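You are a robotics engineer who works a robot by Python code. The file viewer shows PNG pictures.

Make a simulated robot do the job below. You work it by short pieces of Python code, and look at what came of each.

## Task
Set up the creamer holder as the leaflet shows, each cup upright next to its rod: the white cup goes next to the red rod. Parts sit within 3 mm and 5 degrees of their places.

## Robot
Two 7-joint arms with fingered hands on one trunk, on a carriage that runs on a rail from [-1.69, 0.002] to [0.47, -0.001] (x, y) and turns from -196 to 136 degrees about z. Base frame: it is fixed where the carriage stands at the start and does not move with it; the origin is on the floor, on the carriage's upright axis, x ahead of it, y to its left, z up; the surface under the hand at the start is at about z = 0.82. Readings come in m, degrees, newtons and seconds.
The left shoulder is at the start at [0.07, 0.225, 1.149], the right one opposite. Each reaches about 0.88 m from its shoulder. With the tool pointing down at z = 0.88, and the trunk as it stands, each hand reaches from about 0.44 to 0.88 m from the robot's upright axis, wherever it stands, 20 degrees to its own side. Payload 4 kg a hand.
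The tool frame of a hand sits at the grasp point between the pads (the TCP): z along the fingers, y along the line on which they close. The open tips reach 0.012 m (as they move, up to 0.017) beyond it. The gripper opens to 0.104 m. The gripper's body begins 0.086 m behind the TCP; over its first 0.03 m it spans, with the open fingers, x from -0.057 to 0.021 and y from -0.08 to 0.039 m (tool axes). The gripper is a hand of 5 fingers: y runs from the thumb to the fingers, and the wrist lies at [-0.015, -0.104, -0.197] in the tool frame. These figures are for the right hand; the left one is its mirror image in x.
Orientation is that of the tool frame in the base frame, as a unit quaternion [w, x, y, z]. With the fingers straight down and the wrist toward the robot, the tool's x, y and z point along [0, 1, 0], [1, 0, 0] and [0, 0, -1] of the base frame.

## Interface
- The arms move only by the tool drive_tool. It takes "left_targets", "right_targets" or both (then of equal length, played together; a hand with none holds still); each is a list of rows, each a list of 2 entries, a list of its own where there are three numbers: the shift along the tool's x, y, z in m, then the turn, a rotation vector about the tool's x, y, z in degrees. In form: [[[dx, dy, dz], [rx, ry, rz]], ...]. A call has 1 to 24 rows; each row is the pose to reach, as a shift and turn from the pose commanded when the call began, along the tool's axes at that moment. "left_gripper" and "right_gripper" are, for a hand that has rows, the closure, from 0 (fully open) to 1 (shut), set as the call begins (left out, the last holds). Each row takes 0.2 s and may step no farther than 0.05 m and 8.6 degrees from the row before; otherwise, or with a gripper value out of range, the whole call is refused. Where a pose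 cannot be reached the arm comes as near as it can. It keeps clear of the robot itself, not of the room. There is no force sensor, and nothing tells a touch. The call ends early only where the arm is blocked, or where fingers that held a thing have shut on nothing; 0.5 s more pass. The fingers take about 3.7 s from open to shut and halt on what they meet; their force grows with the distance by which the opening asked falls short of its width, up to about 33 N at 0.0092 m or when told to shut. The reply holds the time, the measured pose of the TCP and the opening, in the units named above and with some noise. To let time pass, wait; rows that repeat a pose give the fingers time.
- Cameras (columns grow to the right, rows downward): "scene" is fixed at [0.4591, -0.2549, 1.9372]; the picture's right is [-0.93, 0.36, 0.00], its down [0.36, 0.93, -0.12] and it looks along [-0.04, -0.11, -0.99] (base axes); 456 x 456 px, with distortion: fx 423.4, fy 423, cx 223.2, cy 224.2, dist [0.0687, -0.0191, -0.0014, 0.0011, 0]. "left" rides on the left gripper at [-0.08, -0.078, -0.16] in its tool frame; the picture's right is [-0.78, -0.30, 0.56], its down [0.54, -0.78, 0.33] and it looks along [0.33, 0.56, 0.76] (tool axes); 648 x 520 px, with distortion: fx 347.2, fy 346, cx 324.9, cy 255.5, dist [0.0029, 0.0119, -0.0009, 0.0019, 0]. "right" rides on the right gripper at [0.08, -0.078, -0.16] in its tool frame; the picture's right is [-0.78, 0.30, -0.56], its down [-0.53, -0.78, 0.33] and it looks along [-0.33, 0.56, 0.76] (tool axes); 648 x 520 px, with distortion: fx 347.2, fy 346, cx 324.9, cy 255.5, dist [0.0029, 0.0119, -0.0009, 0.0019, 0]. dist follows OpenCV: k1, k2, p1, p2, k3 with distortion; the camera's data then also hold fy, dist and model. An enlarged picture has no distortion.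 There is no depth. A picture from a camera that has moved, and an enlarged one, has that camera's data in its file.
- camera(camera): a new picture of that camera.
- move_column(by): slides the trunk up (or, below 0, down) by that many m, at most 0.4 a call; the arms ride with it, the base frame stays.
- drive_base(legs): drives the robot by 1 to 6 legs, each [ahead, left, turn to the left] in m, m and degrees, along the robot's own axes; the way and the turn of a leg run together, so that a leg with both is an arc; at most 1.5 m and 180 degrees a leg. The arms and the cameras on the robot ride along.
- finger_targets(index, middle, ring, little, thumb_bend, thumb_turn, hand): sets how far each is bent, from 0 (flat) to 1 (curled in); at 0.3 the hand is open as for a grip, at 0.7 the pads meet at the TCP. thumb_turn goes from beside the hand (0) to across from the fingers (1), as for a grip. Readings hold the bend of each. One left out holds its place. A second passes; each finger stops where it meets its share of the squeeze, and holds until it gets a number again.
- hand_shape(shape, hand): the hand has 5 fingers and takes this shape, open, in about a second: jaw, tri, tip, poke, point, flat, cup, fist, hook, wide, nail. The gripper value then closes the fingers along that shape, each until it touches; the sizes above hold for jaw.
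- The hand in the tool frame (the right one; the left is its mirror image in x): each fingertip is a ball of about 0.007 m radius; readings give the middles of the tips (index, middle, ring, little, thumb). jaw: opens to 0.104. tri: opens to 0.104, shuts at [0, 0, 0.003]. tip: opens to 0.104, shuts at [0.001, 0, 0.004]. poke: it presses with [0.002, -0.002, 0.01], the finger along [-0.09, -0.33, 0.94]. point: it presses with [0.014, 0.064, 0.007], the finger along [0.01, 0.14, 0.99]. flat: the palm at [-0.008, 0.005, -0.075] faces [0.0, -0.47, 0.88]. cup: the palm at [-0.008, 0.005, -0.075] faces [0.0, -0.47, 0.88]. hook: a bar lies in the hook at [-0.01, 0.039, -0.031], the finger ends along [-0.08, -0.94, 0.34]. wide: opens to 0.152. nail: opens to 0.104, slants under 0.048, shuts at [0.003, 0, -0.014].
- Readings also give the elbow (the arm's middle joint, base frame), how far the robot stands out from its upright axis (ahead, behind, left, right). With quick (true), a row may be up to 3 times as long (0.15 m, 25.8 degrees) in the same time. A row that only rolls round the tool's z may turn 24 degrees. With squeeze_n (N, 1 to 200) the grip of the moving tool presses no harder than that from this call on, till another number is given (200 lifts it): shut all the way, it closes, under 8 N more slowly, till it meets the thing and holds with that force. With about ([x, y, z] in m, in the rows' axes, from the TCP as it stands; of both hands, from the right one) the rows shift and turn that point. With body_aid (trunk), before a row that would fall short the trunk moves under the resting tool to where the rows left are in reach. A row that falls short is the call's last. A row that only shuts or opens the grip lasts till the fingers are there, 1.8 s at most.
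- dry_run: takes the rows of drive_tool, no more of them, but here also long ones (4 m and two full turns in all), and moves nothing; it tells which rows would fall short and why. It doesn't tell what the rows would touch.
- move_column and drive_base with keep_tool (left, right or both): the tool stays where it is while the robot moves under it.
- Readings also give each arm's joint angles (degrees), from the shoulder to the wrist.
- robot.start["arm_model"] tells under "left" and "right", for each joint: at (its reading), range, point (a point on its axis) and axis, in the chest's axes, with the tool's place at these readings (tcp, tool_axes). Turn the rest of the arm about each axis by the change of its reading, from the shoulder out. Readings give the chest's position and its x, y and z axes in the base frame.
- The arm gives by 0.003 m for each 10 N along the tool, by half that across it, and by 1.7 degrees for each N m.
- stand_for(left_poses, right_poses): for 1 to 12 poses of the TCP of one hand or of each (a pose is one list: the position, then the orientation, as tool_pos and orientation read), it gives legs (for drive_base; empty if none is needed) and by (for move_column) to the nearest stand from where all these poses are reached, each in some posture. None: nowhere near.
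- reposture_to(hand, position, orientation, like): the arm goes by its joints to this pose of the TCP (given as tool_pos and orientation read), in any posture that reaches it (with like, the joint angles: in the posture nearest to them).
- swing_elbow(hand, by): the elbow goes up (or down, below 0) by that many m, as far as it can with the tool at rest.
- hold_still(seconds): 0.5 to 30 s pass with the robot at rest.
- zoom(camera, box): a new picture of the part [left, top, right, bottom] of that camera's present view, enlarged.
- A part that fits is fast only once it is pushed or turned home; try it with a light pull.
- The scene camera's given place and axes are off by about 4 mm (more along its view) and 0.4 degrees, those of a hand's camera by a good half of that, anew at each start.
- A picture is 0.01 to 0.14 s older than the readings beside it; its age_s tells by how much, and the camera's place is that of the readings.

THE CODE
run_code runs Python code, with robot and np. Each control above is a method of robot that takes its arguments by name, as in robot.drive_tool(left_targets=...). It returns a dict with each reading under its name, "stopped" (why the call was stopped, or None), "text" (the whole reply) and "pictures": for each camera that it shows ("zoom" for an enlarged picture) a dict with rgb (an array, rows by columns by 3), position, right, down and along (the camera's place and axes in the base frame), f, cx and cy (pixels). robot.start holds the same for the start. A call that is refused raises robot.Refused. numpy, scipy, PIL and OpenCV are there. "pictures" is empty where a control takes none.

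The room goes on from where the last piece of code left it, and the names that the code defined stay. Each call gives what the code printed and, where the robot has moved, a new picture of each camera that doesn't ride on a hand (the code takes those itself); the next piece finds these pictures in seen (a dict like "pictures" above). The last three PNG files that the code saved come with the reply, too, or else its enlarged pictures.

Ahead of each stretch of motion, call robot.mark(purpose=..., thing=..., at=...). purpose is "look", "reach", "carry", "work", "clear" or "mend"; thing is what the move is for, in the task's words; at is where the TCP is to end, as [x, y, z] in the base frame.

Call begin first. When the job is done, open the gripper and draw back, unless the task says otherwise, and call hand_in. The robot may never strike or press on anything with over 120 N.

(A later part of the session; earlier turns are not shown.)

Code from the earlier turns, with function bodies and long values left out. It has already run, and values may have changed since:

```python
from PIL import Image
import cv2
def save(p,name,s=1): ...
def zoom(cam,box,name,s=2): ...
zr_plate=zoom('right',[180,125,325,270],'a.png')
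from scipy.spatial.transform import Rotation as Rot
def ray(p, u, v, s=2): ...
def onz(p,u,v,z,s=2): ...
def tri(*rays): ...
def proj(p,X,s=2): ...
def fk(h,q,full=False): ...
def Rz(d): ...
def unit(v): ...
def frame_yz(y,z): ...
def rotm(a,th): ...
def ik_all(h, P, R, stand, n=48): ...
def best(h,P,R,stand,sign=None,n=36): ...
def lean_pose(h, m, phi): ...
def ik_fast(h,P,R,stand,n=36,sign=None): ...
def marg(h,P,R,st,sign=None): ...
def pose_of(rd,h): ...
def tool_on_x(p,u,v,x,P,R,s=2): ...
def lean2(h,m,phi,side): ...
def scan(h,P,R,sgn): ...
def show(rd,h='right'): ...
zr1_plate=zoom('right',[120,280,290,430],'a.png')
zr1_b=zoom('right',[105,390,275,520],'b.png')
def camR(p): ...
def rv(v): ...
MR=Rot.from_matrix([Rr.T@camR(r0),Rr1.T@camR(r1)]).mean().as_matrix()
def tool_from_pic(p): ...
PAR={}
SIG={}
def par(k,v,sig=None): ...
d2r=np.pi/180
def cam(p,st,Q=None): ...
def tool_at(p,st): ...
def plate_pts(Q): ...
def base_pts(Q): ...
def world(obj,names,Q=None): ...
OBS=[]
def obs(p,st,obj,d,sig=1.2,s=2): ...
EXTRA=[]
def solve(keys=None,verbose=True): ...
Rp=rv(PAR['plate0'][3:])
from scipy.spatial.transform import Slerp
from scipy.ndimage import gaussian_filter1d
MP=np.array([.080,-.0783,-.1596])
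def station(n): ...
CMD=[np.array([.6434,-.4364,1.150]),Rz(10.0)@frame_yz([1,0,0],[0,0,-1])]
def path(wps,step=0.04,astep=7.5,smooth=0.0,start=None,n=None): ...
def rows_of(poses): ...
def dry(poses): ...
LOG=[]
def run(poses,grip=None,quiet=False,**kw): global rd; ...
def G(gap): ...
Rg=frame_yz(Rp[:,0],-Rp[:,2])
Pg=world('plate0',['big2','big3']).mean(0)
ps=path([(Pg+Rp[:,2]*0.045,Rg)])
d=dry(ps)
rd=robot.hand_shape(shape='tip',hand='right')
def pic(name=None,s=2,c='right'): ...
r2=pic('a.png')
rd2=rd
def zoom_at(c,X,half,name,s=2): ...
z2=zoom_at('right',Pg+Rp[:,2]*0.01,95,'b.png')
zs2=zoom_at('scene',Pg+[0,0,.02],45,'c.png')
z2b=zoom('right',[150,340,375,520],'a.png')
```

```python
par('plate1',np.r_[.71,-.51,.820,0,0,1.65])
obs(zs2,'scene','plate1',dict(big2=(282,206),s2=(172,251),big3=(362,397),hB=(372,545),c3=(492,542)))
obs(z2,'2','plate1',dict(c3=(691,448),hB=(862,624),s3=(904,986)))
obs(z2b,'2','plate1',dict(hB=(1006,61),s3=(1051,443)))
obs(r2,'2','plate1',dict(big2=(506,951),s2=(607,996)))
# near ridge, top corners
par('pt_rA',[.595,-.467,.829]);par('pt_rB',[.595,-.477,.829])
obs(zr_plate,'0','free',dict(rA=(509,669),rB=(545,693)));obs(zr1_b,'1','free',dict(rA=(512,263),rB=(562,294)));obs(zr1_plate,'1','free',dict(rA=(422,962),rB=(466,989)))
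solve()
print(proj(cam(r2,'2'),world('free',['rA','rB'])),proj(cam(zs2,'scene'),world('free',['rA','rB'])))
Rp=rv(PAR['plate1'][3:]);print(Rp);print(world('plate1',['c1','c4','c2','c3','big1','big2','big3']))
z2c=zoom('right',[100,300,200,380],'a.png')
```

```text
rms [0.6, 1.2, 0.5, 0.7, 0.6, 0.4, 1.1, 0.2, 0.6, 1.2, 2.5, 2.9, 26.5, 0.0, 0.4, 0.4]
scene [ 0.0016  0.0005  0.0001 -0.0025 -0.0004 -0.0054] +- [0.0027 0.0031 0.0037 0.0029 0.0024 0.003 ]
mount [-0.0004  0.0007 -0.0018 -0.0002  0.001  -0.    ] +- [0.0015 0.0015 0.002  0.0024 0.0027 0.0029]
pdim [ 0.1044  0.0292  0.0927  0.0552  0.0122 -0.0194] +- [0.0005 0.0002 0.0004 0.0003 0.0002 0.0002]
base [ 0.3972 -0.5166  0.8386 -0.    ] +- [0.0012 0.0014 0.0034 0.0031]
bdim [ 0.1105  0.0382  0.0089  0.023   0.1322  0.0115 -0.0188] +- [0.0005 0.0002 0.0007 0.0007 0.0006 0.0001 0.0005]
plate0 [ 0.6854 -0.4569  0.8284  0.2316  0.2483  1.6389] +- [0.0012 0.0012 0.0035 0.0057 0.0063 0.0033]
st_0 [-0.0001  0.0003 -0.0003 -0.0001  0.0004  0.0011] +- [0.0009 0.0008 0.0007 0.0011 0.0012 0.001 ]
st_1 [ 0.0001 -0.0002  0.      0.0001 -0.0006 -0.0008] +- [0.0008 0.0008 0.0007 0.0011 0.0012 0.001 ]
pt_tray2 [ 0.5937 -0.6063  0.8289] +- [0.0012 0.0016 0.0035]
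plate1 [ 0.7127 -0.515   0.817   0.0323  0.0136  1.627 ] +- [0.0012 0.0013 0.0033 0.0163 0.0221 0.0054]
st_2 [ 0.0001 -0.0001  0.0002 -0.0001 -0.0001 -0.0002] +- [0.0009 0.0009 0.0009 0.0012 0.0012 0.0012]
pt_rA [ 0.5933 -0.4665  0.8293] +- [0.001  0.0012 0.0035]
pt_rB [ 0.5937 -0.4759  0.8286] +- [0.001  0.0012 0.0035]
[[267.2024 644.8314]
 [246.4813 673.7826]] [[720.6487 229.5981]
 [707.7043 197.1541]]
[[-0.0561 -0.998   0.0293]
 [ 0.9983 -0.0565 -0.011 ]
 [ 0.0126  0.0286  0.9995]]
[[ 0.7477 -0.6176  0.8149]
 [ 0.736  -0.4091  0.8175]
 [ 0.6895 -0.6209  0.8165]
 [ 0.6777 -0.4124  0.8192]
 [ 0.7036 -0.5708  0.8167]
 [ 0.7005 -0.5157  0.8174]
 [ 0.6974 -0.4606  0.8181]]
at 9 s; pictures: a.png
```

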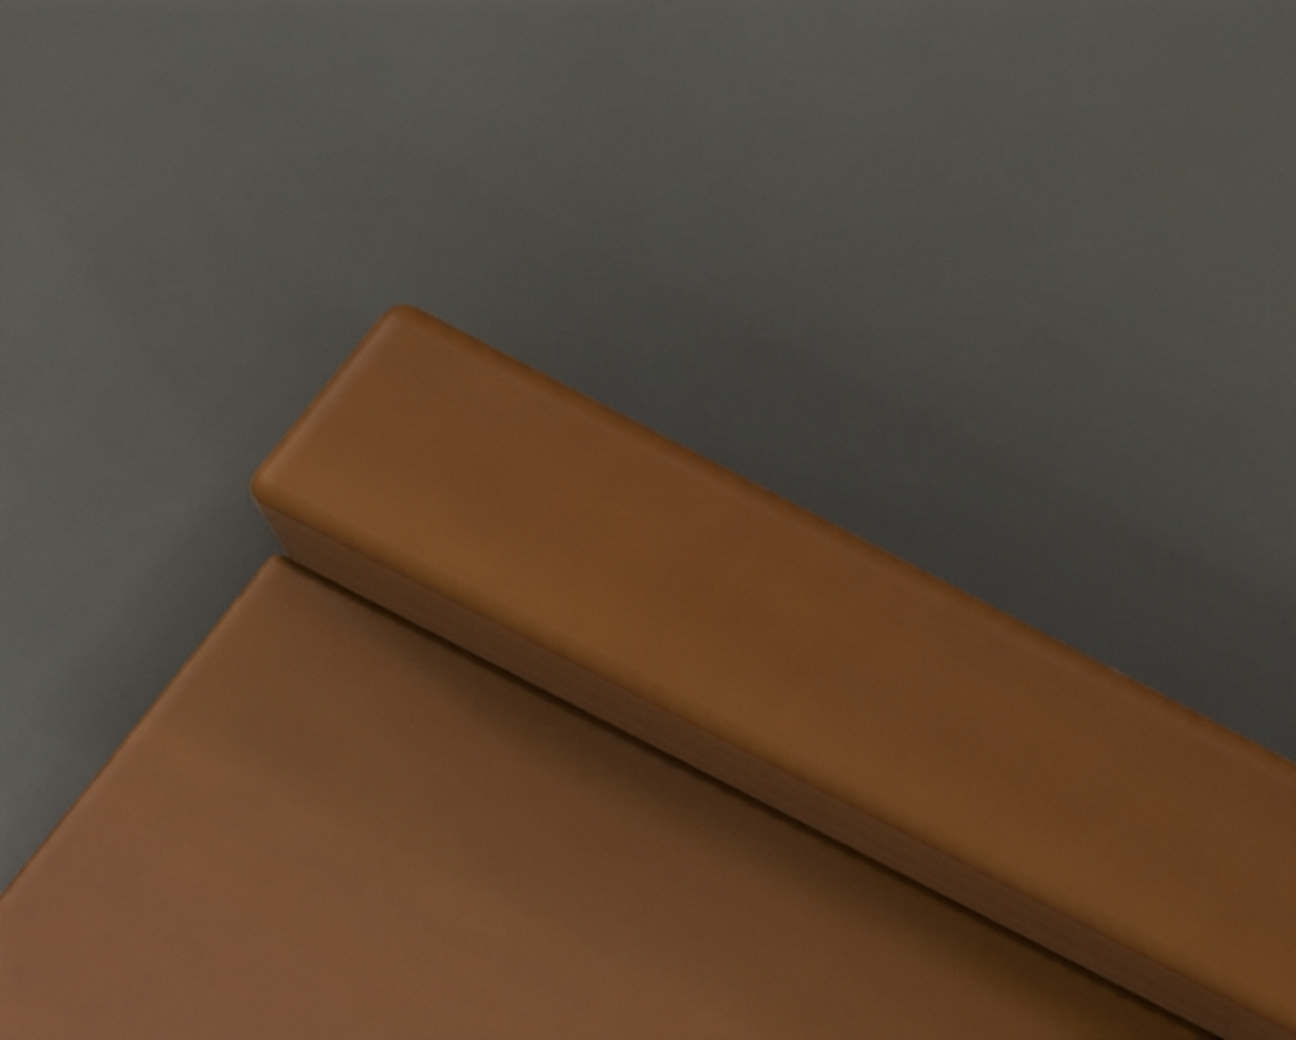

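```python
def circle(c,r,R=np.eye(3),n=48):
    t=np.linspace(0,2*np.pi,n,endpoint=False);return np.array(c)+r*(np.outer(np.cos(t),R[:,0])+np.outer(np.sin(t),R[:,1]))
RB,RS=0.0131,0.0047
def plate_curves(obj):
    R=rv(PAR[obj][3:]);c=world(obj,['c1','c2','c3','c4']);C=[np.vstack([np.linspace(c[i],c[(i+1)%4],20) for i in range(4)])]
    for n in ('hA','hB','s1','s2','s3'): C.append(circle(world(obj,[n])[0],RS,R))
    for n in ('big1','big2','big3'): C.append(circle(world(obj,[n])[0],RB,R))
    return C
def overlay(p,st,curves,name,s=2,col=(0,255,0)):
    im=cv2.resize(np.ascontiguousarray(p['rgb']).astype(np.uint8),None,fx=s,fy=s,interpolation=cv2.INTER_CUBIC);c=cam(p,st)
    for C in curves:
        C=np.atleast_2d(C);C=C[(C-c['position'])@c['along']>0.03]
        if not len(C): continue
        for u,v in np.atleast_2d(proj(c,C,s)):
            if -10<u<5000 and -10<v<5000: cv2.circle(im,(int(u*16),int(v*16)),20,col,-1,cv2.LINE_AA,4)
    Image.fromarray(im).save(name)
overlay(r2,'2',plate_curves('plate1'),'a.png')
r2n=pic();overlay(r2n,'2',plate_curves('plate1'),'b.png')
zs2n=zoom_at('scene',Pg+[0,0,.02],45,None);overlay(zs2n,'scene',plate_curves('plate1'),'c.png')
print(r2['position'],r2n['position'],z2['position'],z2b['position'],r2['age_s'],z2['age_s'])
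```

```text
[ 0.6611 -0.5099  1.0503] [ 0.6609 -0.5097  1.0505] [ 0.6609 -0.5097  1.0505] [ 0.6609 -0.5097  1.0505] 0.045 0.044
at 9 s; pictures: a.png, b.png, c.png
```

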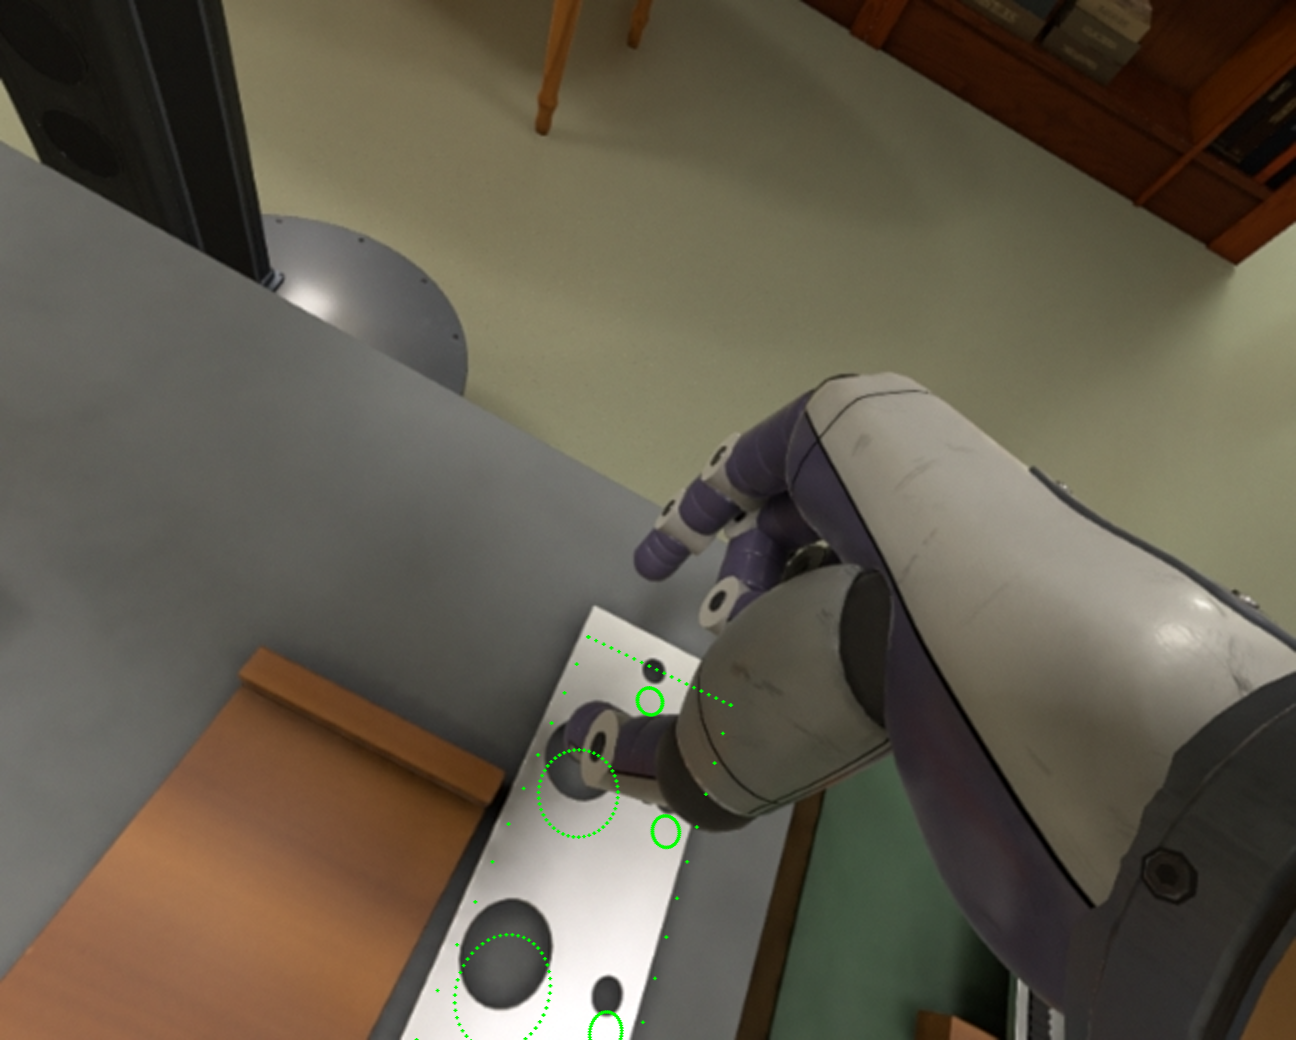

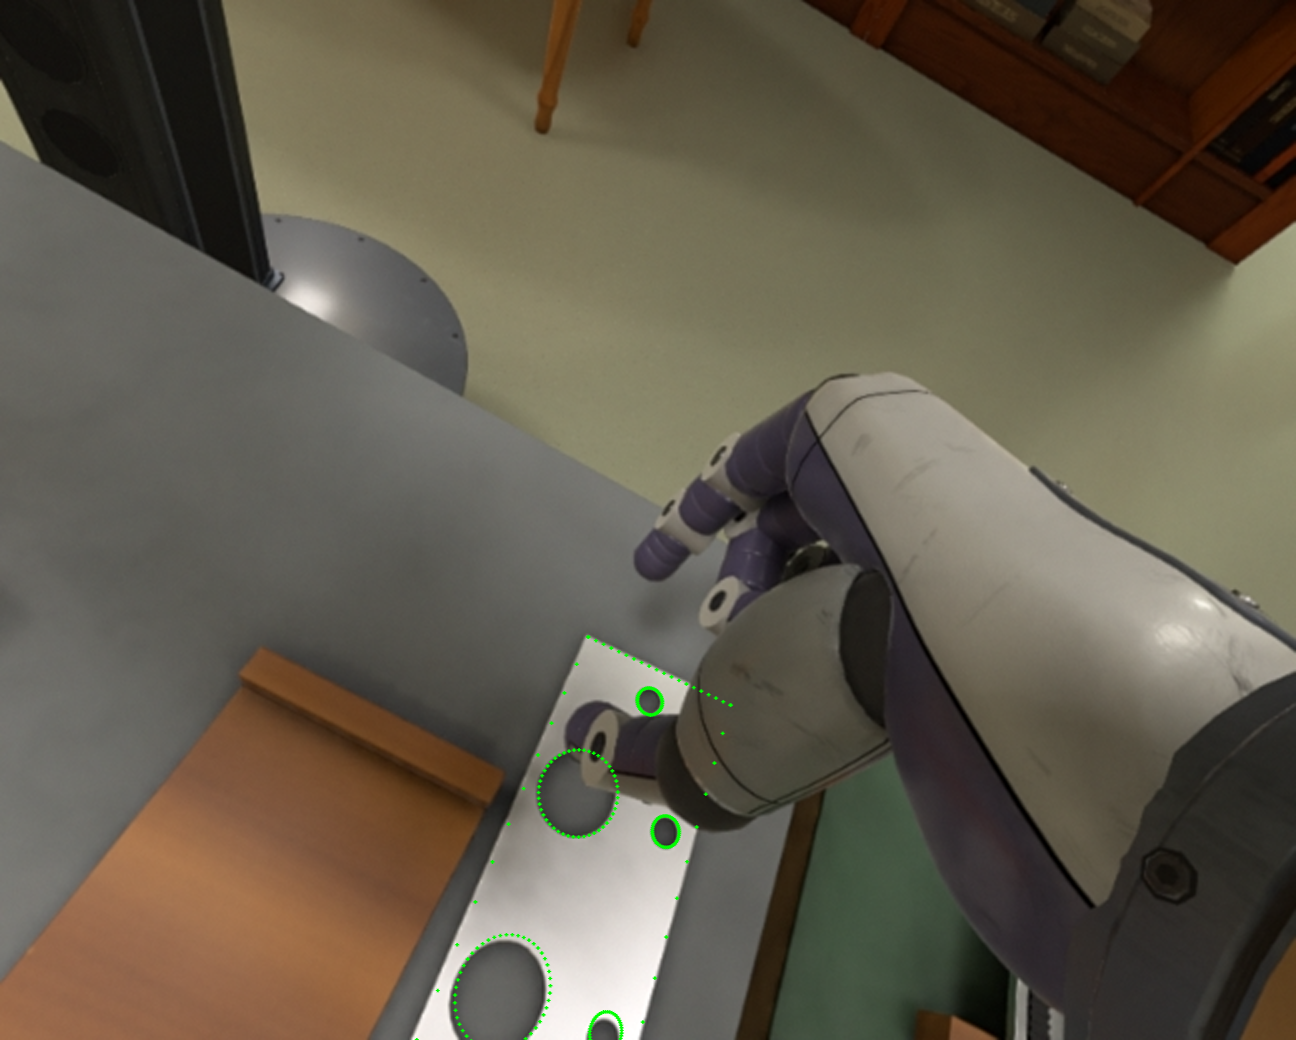

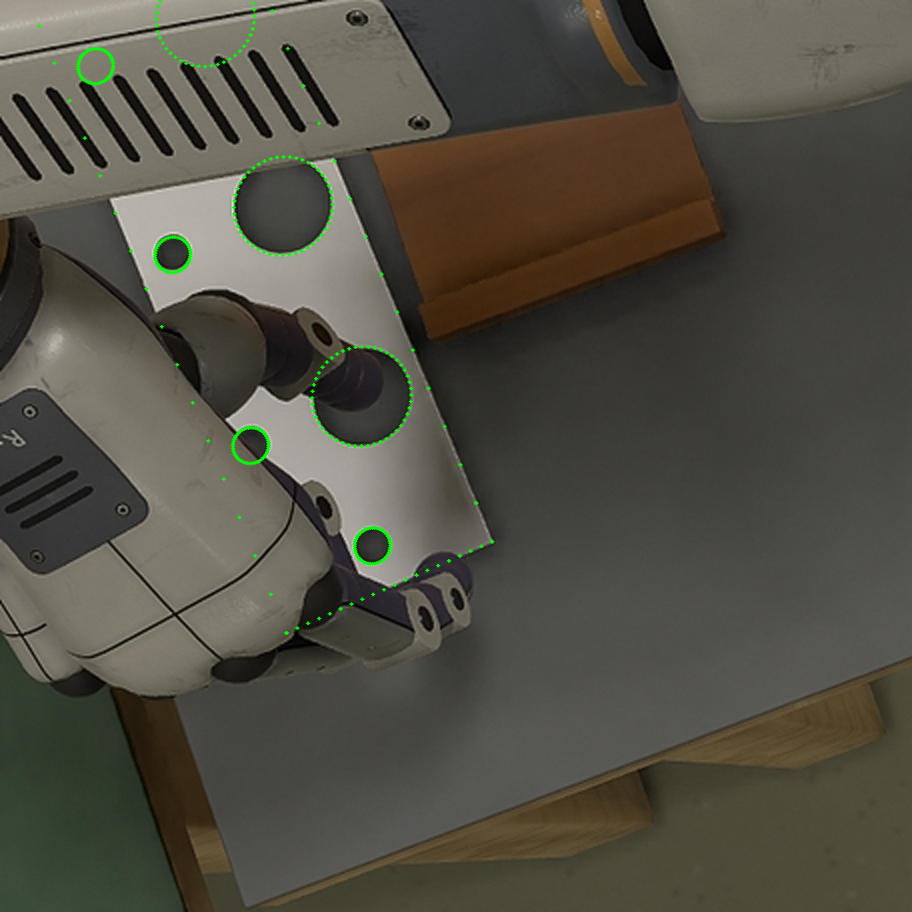

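```python
OBS[:]=[o for o in OBS if o[0] is not r2]
obs(z2c,'2','free',dict(rA=(398,299),rB=(249,495)),sig=4)
obs(r2n,'2','plate1',dict(big2=(499,993)),sig=2)
EXTRA.append(lambda Q: rv(Q['plate1'][3:])[2,:2]/0.001)
solve()
Rp=rv(PAR['plate1'][3:]);Rg=frame_yz(-Rp[:,1],[0,0,-1]);vb=PAR['pdim'][4];Wd=PAR['pdim'][1]
vmid=((vb-RB)+(-Wd))/2;Pg=PAR['plate1'][:3]+Rp[:,1]*vmid;print(vmid,(vb-RB)+Wd,Pg)
st=(0.195,10,1.3)
print(marg('right',Pg,Rg,st,-1));Pput=np.array([.397,-.5166+vmid,.85]);Rput=frame_yz([0,-1,0],[0,0,-1])
for s_ in (st,(0.195,10,1.38),(0.1,10,1.3),(0.1,0,1.3),(0.195,-10,1.3),(0.195,-30,1.3)): print(s_,marg('right',Pput,Rput,s_,-1),marg('right',Pput+[0,0,.05],Rput,s_,-1))
d=dry(path([(Pg+[0,0,.03],Rg),(Pg+[0,0,.08],Rg),(Pput+[0,0,.05],Rput),(Pput,Rput)]))
```

```text
rms [0.5, 1.1, 0.5, 0.6, 0.5, 0.4, 1.1, 0.2, 0.7, 0.8, 0.6, 0.5, 0.3, 0.4, 0.7, 3.1, 1.8]
scene [ 0.0008  0.0012  0.0021 -0.0011 -0.001  -0.0046] +- [0.0027 0.0031 0.0034 0.0029 0.0024 0.003 ]
mount [ 0.0004  0.0007 -0.0009 -0.0001  0.0014 -0.0003] +- [0.0014 0.0015 0.002  0.0024 0.0027 0.0029]
pdim [ 0.1041  0.0288  0.0924  0.0551  0.0121 -0.0192] +- [0.0004 0.0002 0.0003 0.0002 0.0001 0.0001]
base [ 0.3983 -0.5172  0.8402 -0.0007] +- [0.0011 0.0012 0.0028 0.0031]
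bdim [ 0.1102  0.0381  0.0087  0.0227  0.1318  0.0114 -0.0189] +- [0.0004 0.0002 0.0007 0.0007 0.0005 0.0001 0.0005]
plate0 [ 0.6856 -0.4579  0.8302  0.2246  0.2396  1.6401] +- [0.001  0.0011 0.0028 0.0053 0.0059 0.0033]
st_0 [ 0.0002  0.0004  0.      0.0002 -0.      0.0005] +- [0.0008 0.0008 0.0007 0.0011 0.0011 0.001 ]
st_1 [-0.0002 -0.0004  0.0004 -0.0001 -0.0003 -0.0012] +- [0.0008 0.0008 0.0007 0.0011 0.0012 0.001 ]
pt_tray2 [ 0.5941 -0.6068  0.8306] +- [0.0012 0.0014 0.0029]
plate1 [ 0.7119 -0.5156  0.8219  0.0001 -0.      1.621 ] +- [0.0011 0.0013 0.0028 0.0011 0.0011 0.0039]
st_2 [ 0.     -0.     -0.0003 -0.0001 -0.0001  0.0006] +- [0.0009 0.0009 0.0008 0.0012 0.0012 0.0012]
pt_rA [ 0.5938 -0.4673  0.831 ] +- [0.0009 0.0011 0.0028]
pt_rB [ 0.5941 -0.4768  0.8303] +- [0.0009 0.0011 0.0028]
-0.01491281426249042 0.027838559733015977 [ 0.7268 -0.5148  0.8219]
(np.float64(65.34450397614421), array([  9.8629,  80.8197, -51.1582,  78.6555,  83.1683, -11.1083,   5.956 ]))
(0.195, 10, 1.3) (np.float64(19.411256405524), array([-45.3263,   6.7033,  45.1582, 124.5887,  -0.7096, -79.071 ,  71.9769])) (np.float64(12.4266903285137), array([-43.3043,   5.8311,  51.9167, 131.5733,   2.7848, -86.8537,  65.2879]))
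(0.195, 10, 1.38) (np.float64(26.133252990443538), array([-39.852 ,   3.1333,  41.4048, 111.3943,  -8.1293, -67.4552,  72.8308])) (np.float64(24.07437522081233), array([-39.7923,   1.5454,  46.4566, 119.9256,  -4.9597, -74.3019,  66.6001]))
(0.1, 10, 1.3) (np.float64(26.32567699207476), array([-29.5446,  14.1508,  39.6272, 117.6743,  -6.2562, -88.5805,  71.0581])) (np.float64(19.781996964498262), array([-14.1838,   3.0481,  52.7305, 124.218 , -14.9502, -93.3334,  47.0765]))
(0.1, 0, 1.3) (np.float64(28.590930893745053), array([ -6.1319,  85.0933, -41.5233, 115.4091,  30.5986, -77.6327, 141.1655])) (np.float64(22.15808623173939), array([-18.8412,  95.9065, -28.345 , 121.8419,  37.7763, -75.7444, 144.6734]))
(0.195, -10, 1.3) (np.float64(21.88976645690161), array([-22.5545,   9.9205,  26.1287, 122.1102, -13.8456, -86.5685,  60.1557])) (np.float64(15.082793078504778), array([-19.6601,  10.2519,  29.2935, 128.9172, -12.6253, -94.9828,  54.4936]))
(0.195, -30, 1.3) (np.float64(31.38436932156418), array([  66.281 ,   59.928 , -109.6313,  112.6156,   29.5119,  -82.951 ,  133.4974])) (np.float64(25.068768051329926), array([  75.1193,   63.1211, -112.2985,  118.9312,   34.4274,  -86.2917,  131.5893]))
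every row is in reach
right fingertips at the last pose, as now bent (base frame): [[0.397, -0.558, 0.847], [0.388, -0.528, 0.898], [0.372, -0.524, 0.906], [0.36, -0.523, 0.913], [0.397, -0.503, 0.848]]
at 9 s; pictures: scene
```

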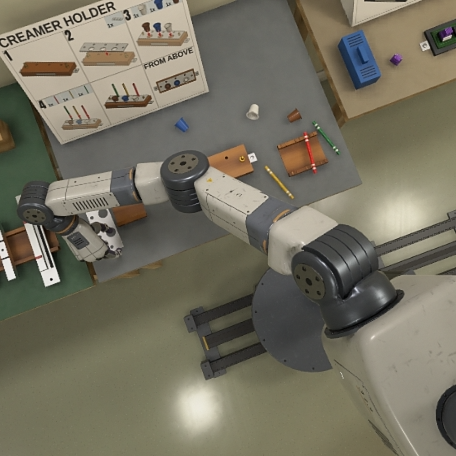

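```python
robot.mark(purpose='reach',thing='plate',at=Pg.round(4).tolist())
rd=robot.hand_shape(shape='nail',hand='right');show(rd)
Pn=Pg-Rg[:,0]*0.003
run(path([(Pn+[0,0,.025],Rg)]),grip=G(0.039))
r3=pic('a.png');rd3=rd
z3=zoom_at('right',Pg+[0,0,.02],95,'b.png')
zs3=zoom_at('scene',Pg+[0,0,.01],50,'c.png')
```

```text
t 10.1 stopped None
  tool_pos [0.6868, -0.4302, 0.875]
  orientation [-0.143, -0.04, 0.989, -0.005]
  finger_gap 0.0942
  bend [0.3, 0.93, 0.95, 0.96, 0.33, 0.98]
  fingertips [[-0.0002, 0.0582, 0.0021], [-0.0089, -0.0024, -0.047], [-0.0252, -0.0066, -0.0546], [-0.0374, -0.0085, -0.0626], [-0.0002, -0.0602, 0.0028]]
  joint angles [25.7, 51.0, -12.0, 52.7, 83.9, -107.0, -98.0]
  elbow [0.4592, -0.4475, 1.1104]
  base [0.1946, 0.0014, 10.0] chest [0.1956, -0.0004, 1.2992]
t 13.4 rows 14 stopped None pos [ 0.7279 -0.5178  0.8485] err mm [1.  0.  1.6] deg [ 0.08 -0.08  0.04] gap 0.0384
  q [-13.7, 47.0, 21.5, 82.2, 58.8, -51.3, -16.9] elbow [0.3106, -0.4664, 1.0719] chest [0.1957, -0.0005, 1.2992] 
  tips [[0.0015, 0.0271, -0.0148], [-0.0084, -0.0049, -0.0479], [-0.0252, -0.0066, -0.0546], [-0.0374, -0.0085, -0.0626], [0.001, -0.0272, -0.0144]]
at 13 s; pictures: scene, a.png, b.png, c.png
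```

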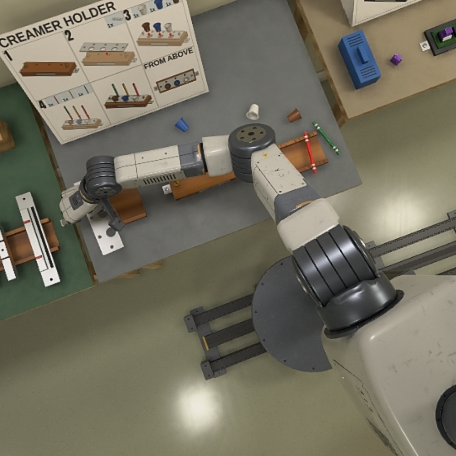

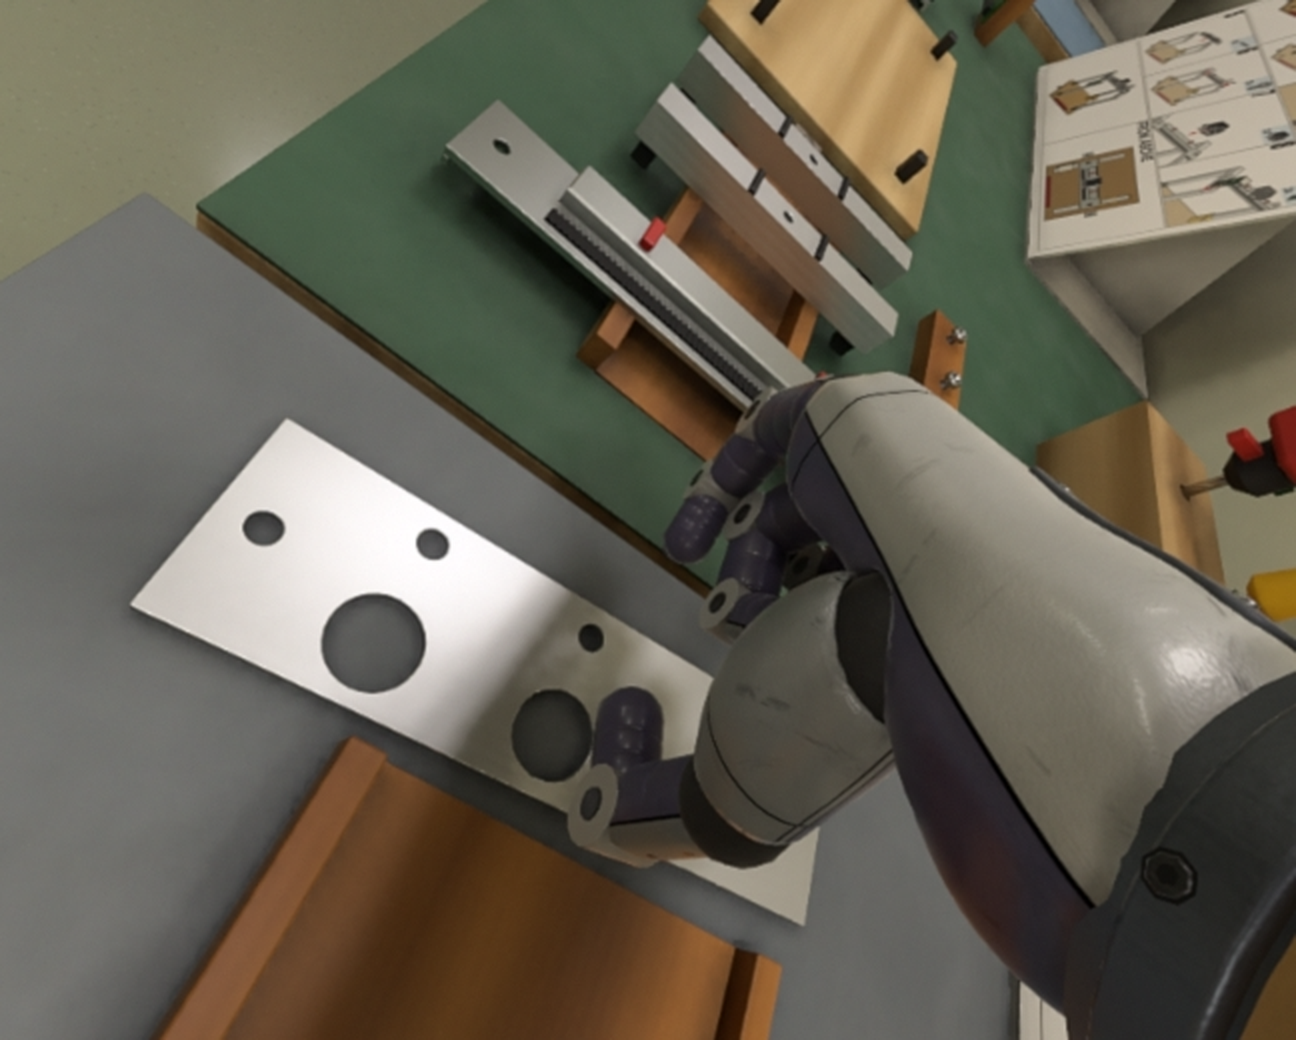

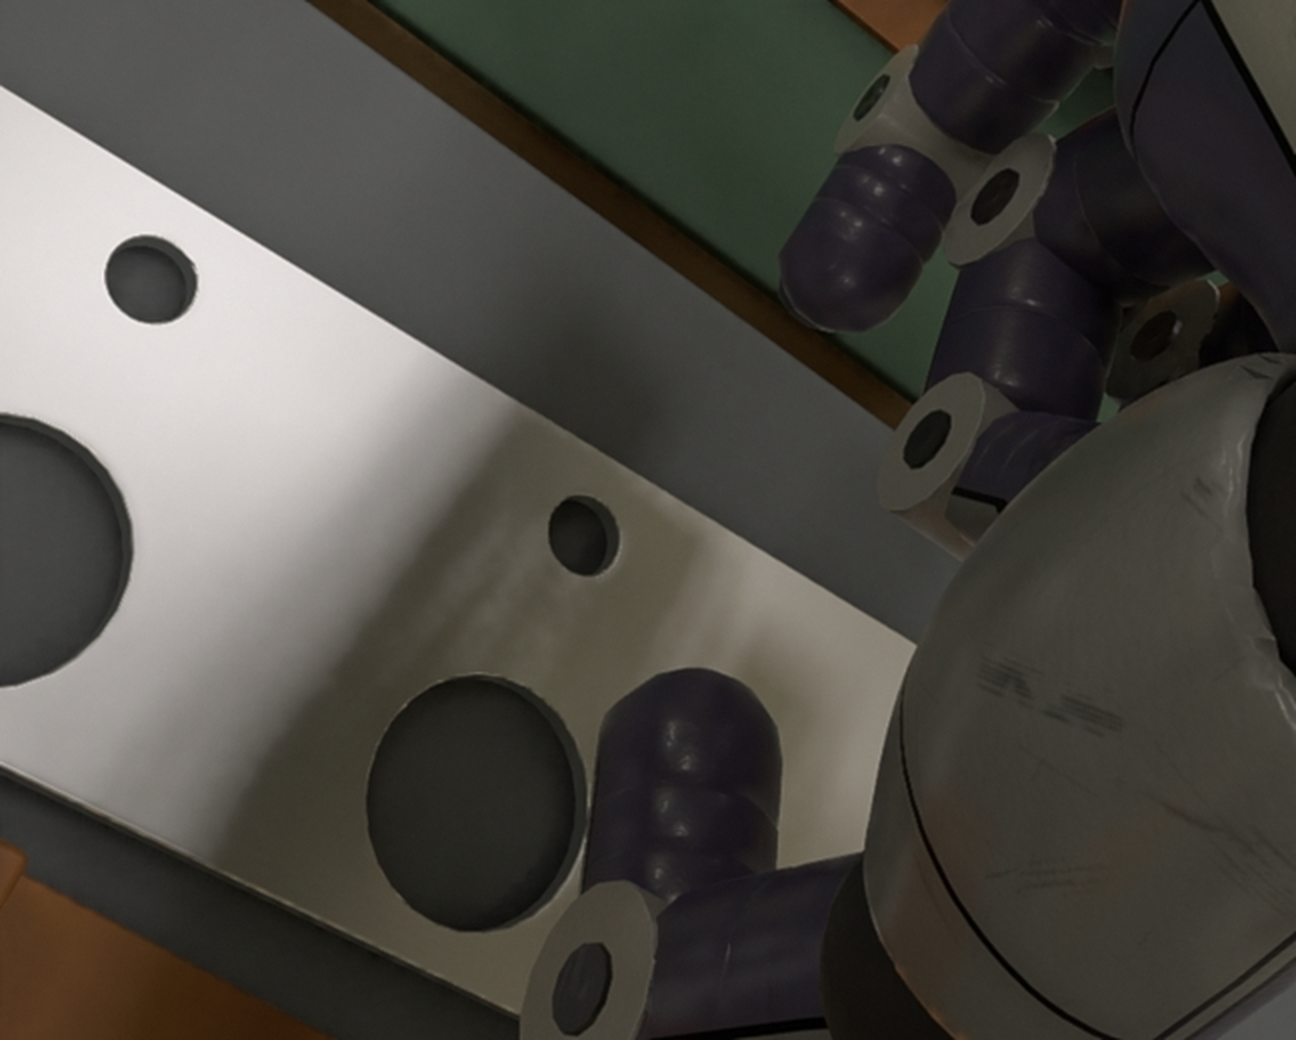

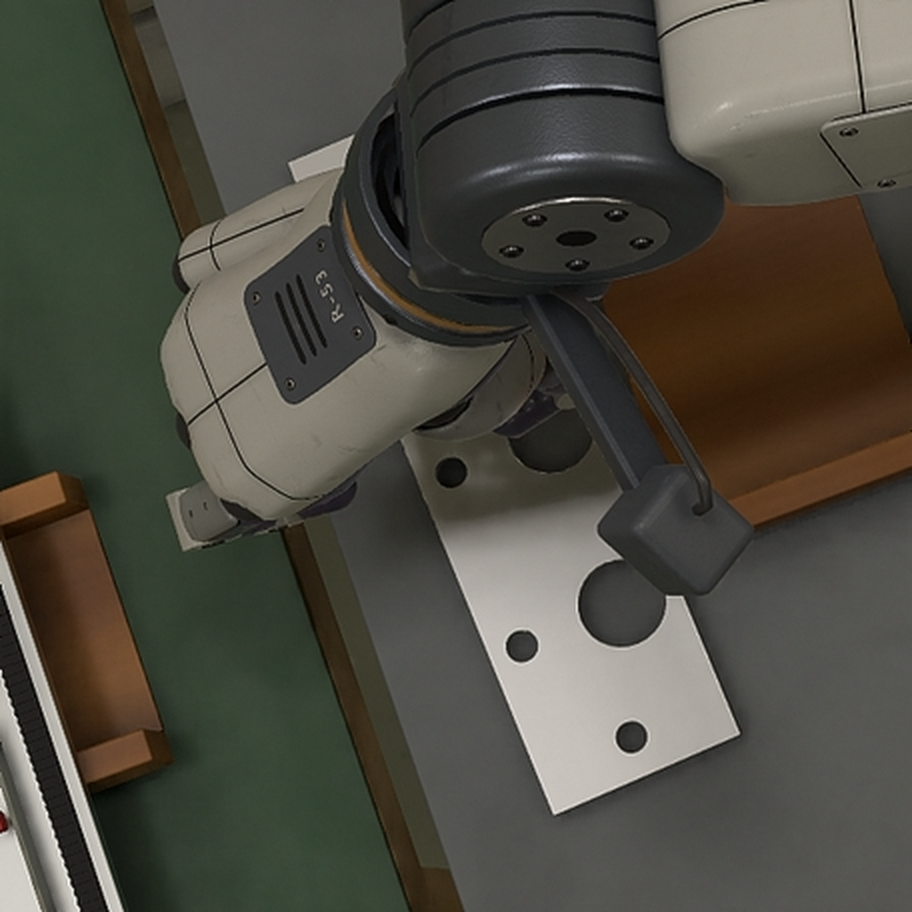

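```python
obs(r3,'3','plate1',dict(c4=(287,418),c3=(131,604),c2=(804,924),hB=(264,528),s3=(433,544),big3=(374,642)),sig=1.0)
obs(z3,'3','plate1',dict(s3=(151,279),s2=(584,535),big2=(479,800)),sig=1.5)
obs(zs3,'scene','plate1',dict(c1=(288,163),c4=(554,814),c3=(740,734),hB=(632,737),s3=(522,646),s2=(451,472),big3=(622,603)))
TIPOBS=[]
def tipobs(p,d,i,uv): TIPOBS.append((p,np.array(d['right_fingertips'][i]),np.array(uv,float)))
def proj_tool(p,X,Q=None,s=2):
    e=(Q or PAR)['mount'];R2=MR@rv(e[3:]);q={k:v for k,v in p.items() if k!='_R'};q.update(position=MP+MR@e[:3],right=R2[:,0],down=R2[:,1],along=R2[:,2]);return proj(q,X,s)
def cam_tool(p):
    e=PAR['mount'];R2=MR@rv(e[3:]);q={k:v for k,v in p.items() if k!='_R'};q.update(position=MP+MR@e[:3],right=R2[:,0],down=R2[:,1],along=R2[:,2]);return q
tipobs(z3,rd3,0,(843,268));tipobs(z3,rd3,4,(688,760));tipobs(z2,rd2,0,(880,240));tipobs(z2,rd2,4,(718,714))
solve()
for p,X,uv in TIPOBS: print(proj_tool(p,X)-uv, p['f']*2/np.linalg.norm(X-MP)/1000,'px/mm')
print(tool_from_pic(r3)[0],rd3['right_tool_pos'],tool_from_pic(r2)[0],rd2['right_tool_pos'])
zoom('right',[300,230,400,310],'a.png');zoom('right',[260,335,380,440],'b.png')
l3=pic('c.png',c='left')
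```

```text
rms [0.5, 1.1, 0.6, 0.6, 0.5, 0.4, 1.3, 0.2, 0.7, 0.8, 0.5, 0.5, 0.3, 0.4, 0.7, 3.1, 2.2, 0.6, 0.9, 0.5]
scene [ 0.0003  0.0012  0.0031 -0.001  -0.0007 -0.0038] +- [0.0025 0.003  0.003  0.0027 0.0022 0.0027]
mount [-0.0002  0.0001 -0.0012 -0.0006  0.0028 -0.0012] +- [0.0013 0.0014 0.0018 0.002  0.002  0.0027]
pdim [ 0.1039  0.0287  0.0922  0.0551  0.0121 -0.0191] +- [0.0003 0.0001 0.0002 0.0002 0.0001 0.0001]
base [ 0.3984 -0.517   0.8415 -0.0014] +- [0.001  0.001  0.0026 0.0028]
bdim [ 0.11    0.038   0.0086  0.0226  0.1315  0.0114 -0.0188] +- [0.0003 0.0001 0.0007 0.0007 0.0004 0.0001 0.0005]
plate0 [ 0.6851 -0.4579  0.8315  0.2226  0.2399  1.6394] +- [0.0008 0.0009 0.0026 0.0047 0.0048 0.003 ]
st_0 [ 0.0003  0.0004  0.0001  0.0003 -0.0002  0.    ] +- [0.0008 0.0008 0.0007 0.0011 0.0011 0.0009]
st_1 [-0.0005 -0.0007  0.0004 -0.0002 -0.0002 -0.0017] +- [0.0006 0.0007 0.0006 0.0011 0.0011 0.001 ]
pt_tray2 [ 0.5938 -0.6065  0.8321] +- [0.001  0.0011 0.0027]
plate1 [ 0.7113 -0.5155  0.8235  0.     -0.0001  1.6213] +- [0.0009 0.0009 0.0025 0.0011 0.0011 0.003 ]
st_2 [-0.     -0.      0.     -0.0001 -0.0001  0.0006] +- [0.0009 0.0009 0.0006 0.0012 0.0012 0.0011]
pt_rA [ 0.5936 -0.4673  0.8323] +- [0.0008 0.0008 0.0025]
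pt_rB [ 0.5939 -0.4768  0.8316] +- [0.0008 0.0009 0.0026]
st_3 [ 0.0002  0.0002 -0.0005 -0.0003  0.0001  0.0009] +- [0.0007 0.0007 0.0007 0.0012 0.0012 0.0012]
[10.4553 -1.7702] 9.678514295495292 px/mm
[4.2366 4.0991] 10.93874229726194 px/mm
[-4.0463 -5.2479] 9.002220912491392 px/mm
[ 0.0892 -1.9545] 10.059700601226881 px/mm
[ 0.7267 -0.5174  0.8479] [0.7279, -0.5178, 0.8485] [ 0.686  -0.4284  0.875 ] [0.6866, -0.4301, 0.8748]
at 13 s; pictures: a.png, b.png, c.png
```

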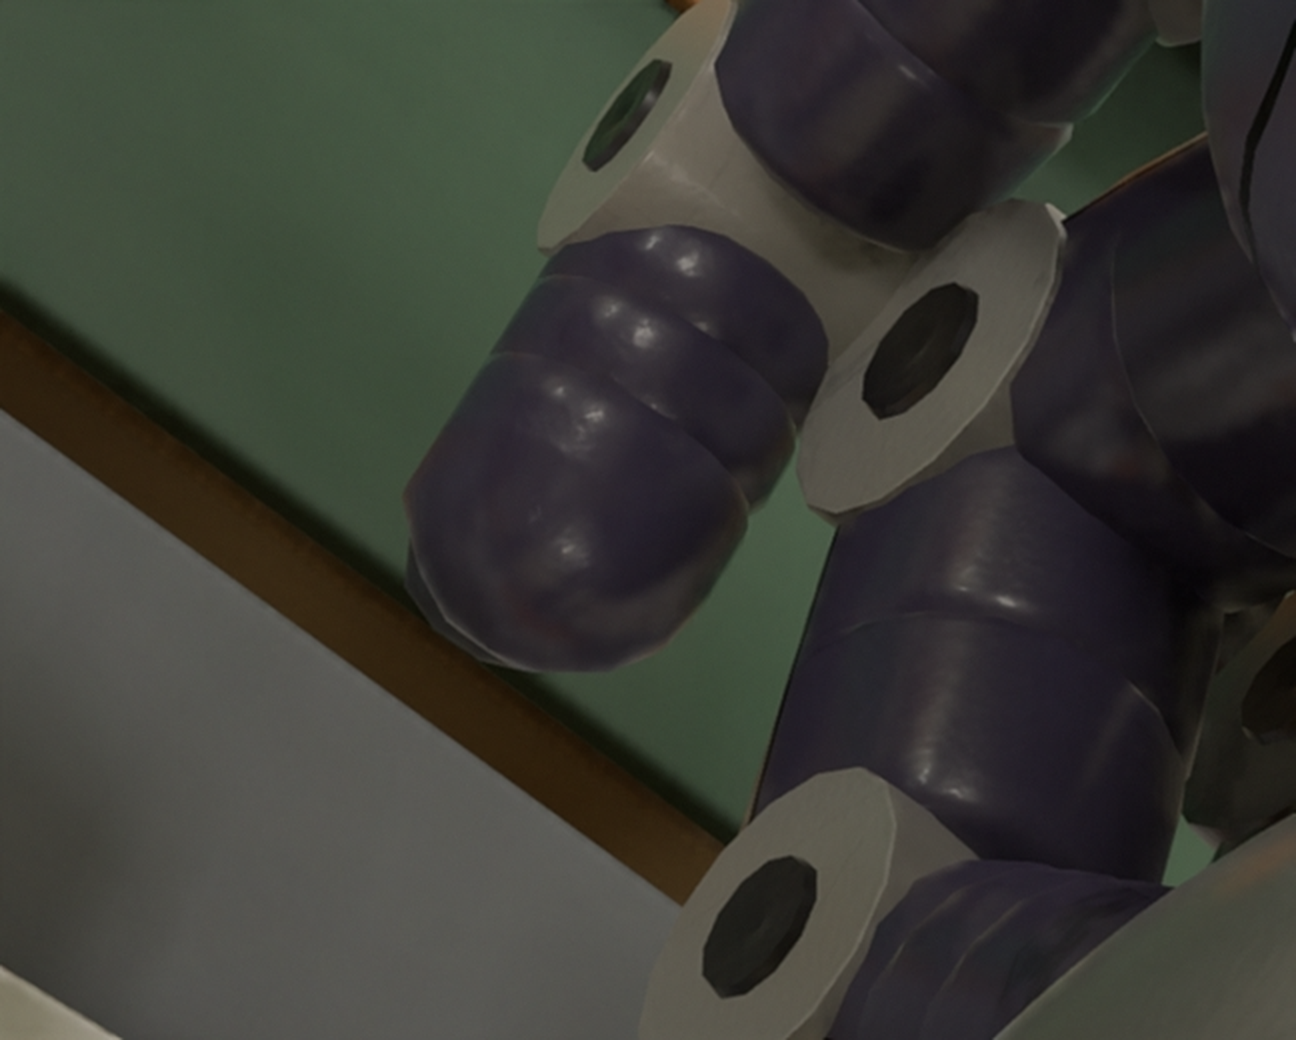

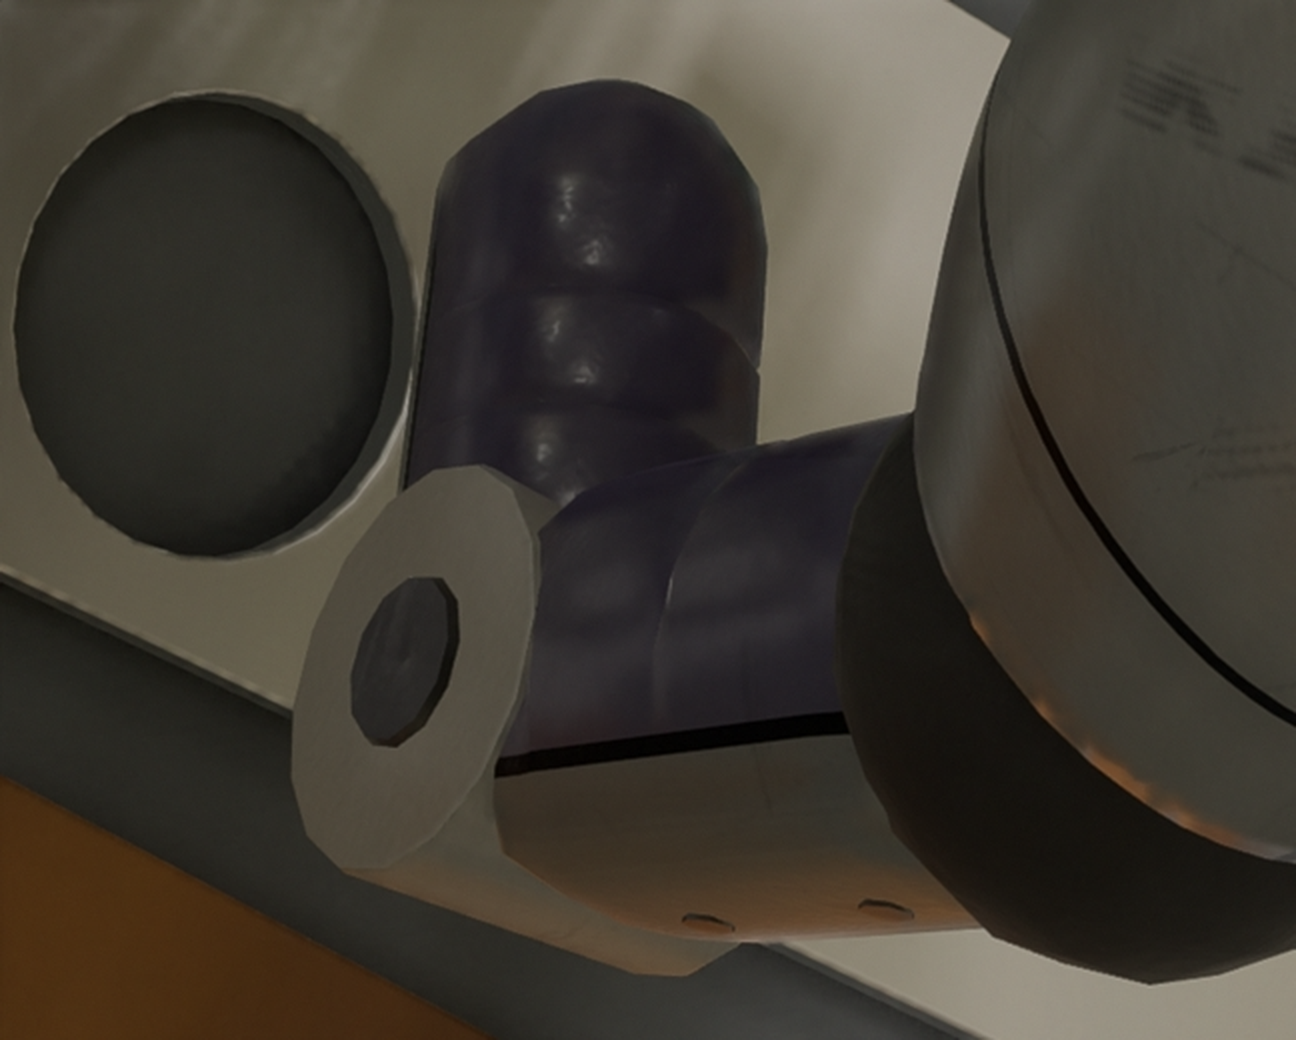

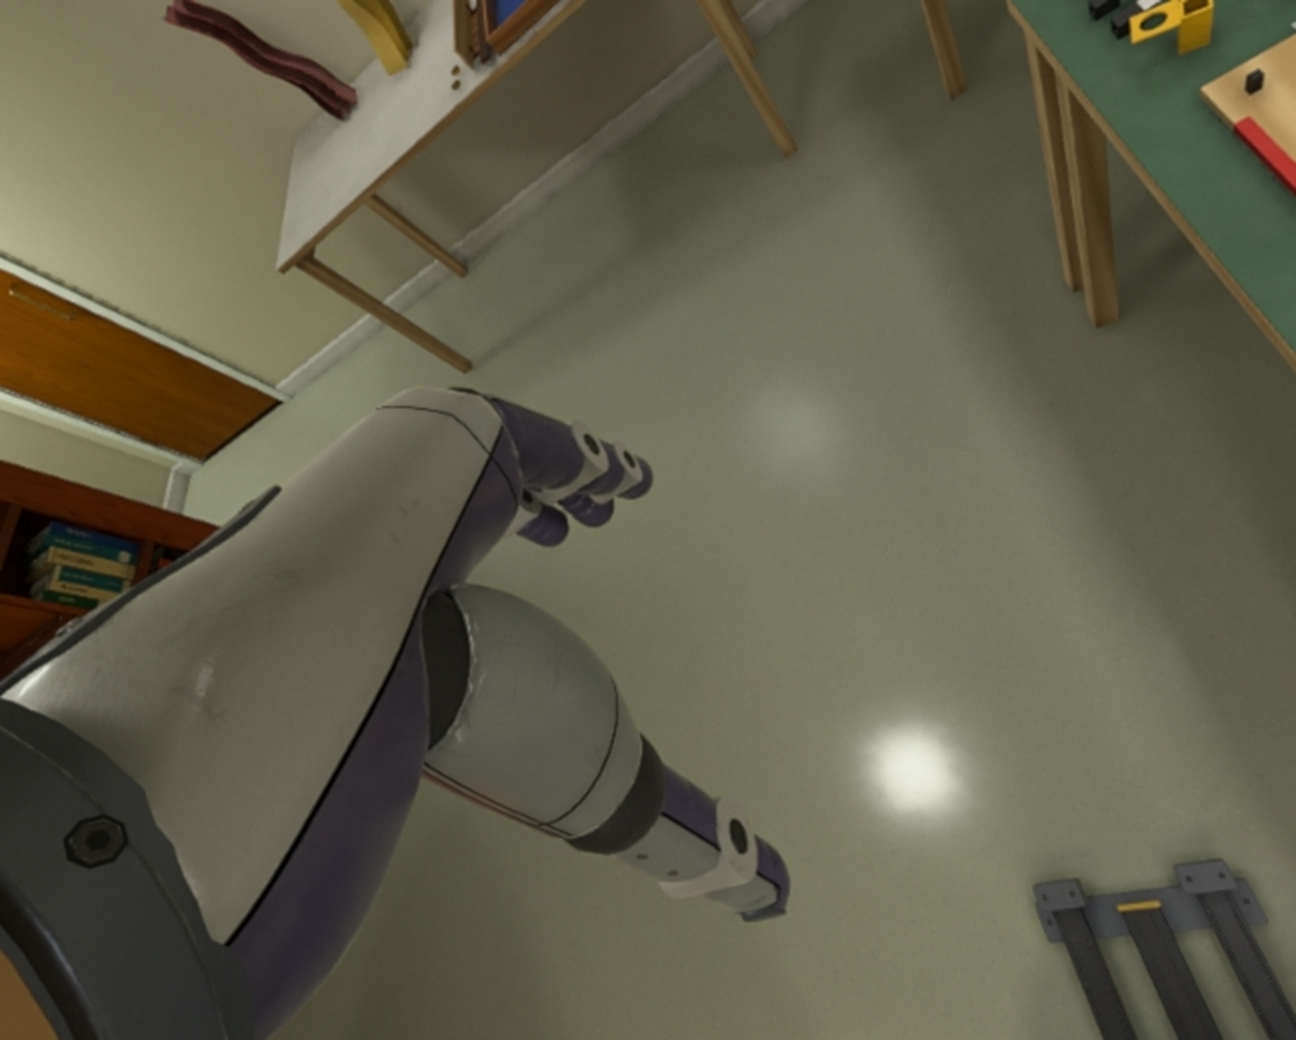

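```python
EXTRA.append(lambda Q: np.concatenate([(proj_tool(p,X,Q)-uv)/9 for p,X,uv in TIPOBS]))
solve(verbose=False);print(PAR['mount'],PAR['plate1'])
Rp=rv(PAR['plate1'][3:]);Rg=frame_yz(-Rp[:,1],[0,0,-1]);Pg=PAR['plate1'][:3]+Rp[:,1]*vmid
Pn=Pg-Rg[:,0]*0.0015-[0.0003,0.0003,0];Pn[2]=0.8155
run(path([(Pn,Rg)],step=0.012))
r4=pic();rd4=rd;print(tool_from_pic(r4)[0])
z4=zoom_at('right',Pg+[0,0,.005],75,'a.png');overlay(r4,'4',plate_curves('plate1'),'b.png')
```

```text
[ 0.0001 -0.0001 -0.0017 -0.0005  0.0029 -0.0011] [ 0.7113 -0.5155  0.8241  0.     -0.0001  1.6212]
t 14.6 rows 4 stopped None pos [ 0.7274 -0.5175  0.8156] err mm [ 1.4 -1.   0.1] deg [ 0.25 -0.07  0.03] gap 0.0384
  q [-11.7, 44.9, 18.8, 77.7, 58.8, -47.8, -20.4] elbow [0.3166, -0.4594, 1.0645] chest [0.1956, -0.0005, 1.2992] 
  tips [[0.0015, 0.0271, -0.0148], [-0.0084, -0.0049, -0.0479], [-0.0252, -0.0066, -0.0546], [-0.0374, -0.0085, -0.0626], [0.001, -0.0272, -0.0144]]
[ 0.7252 -0.5151  0.8141]
at 15 s; pictures: scene, a.png, b.png
```

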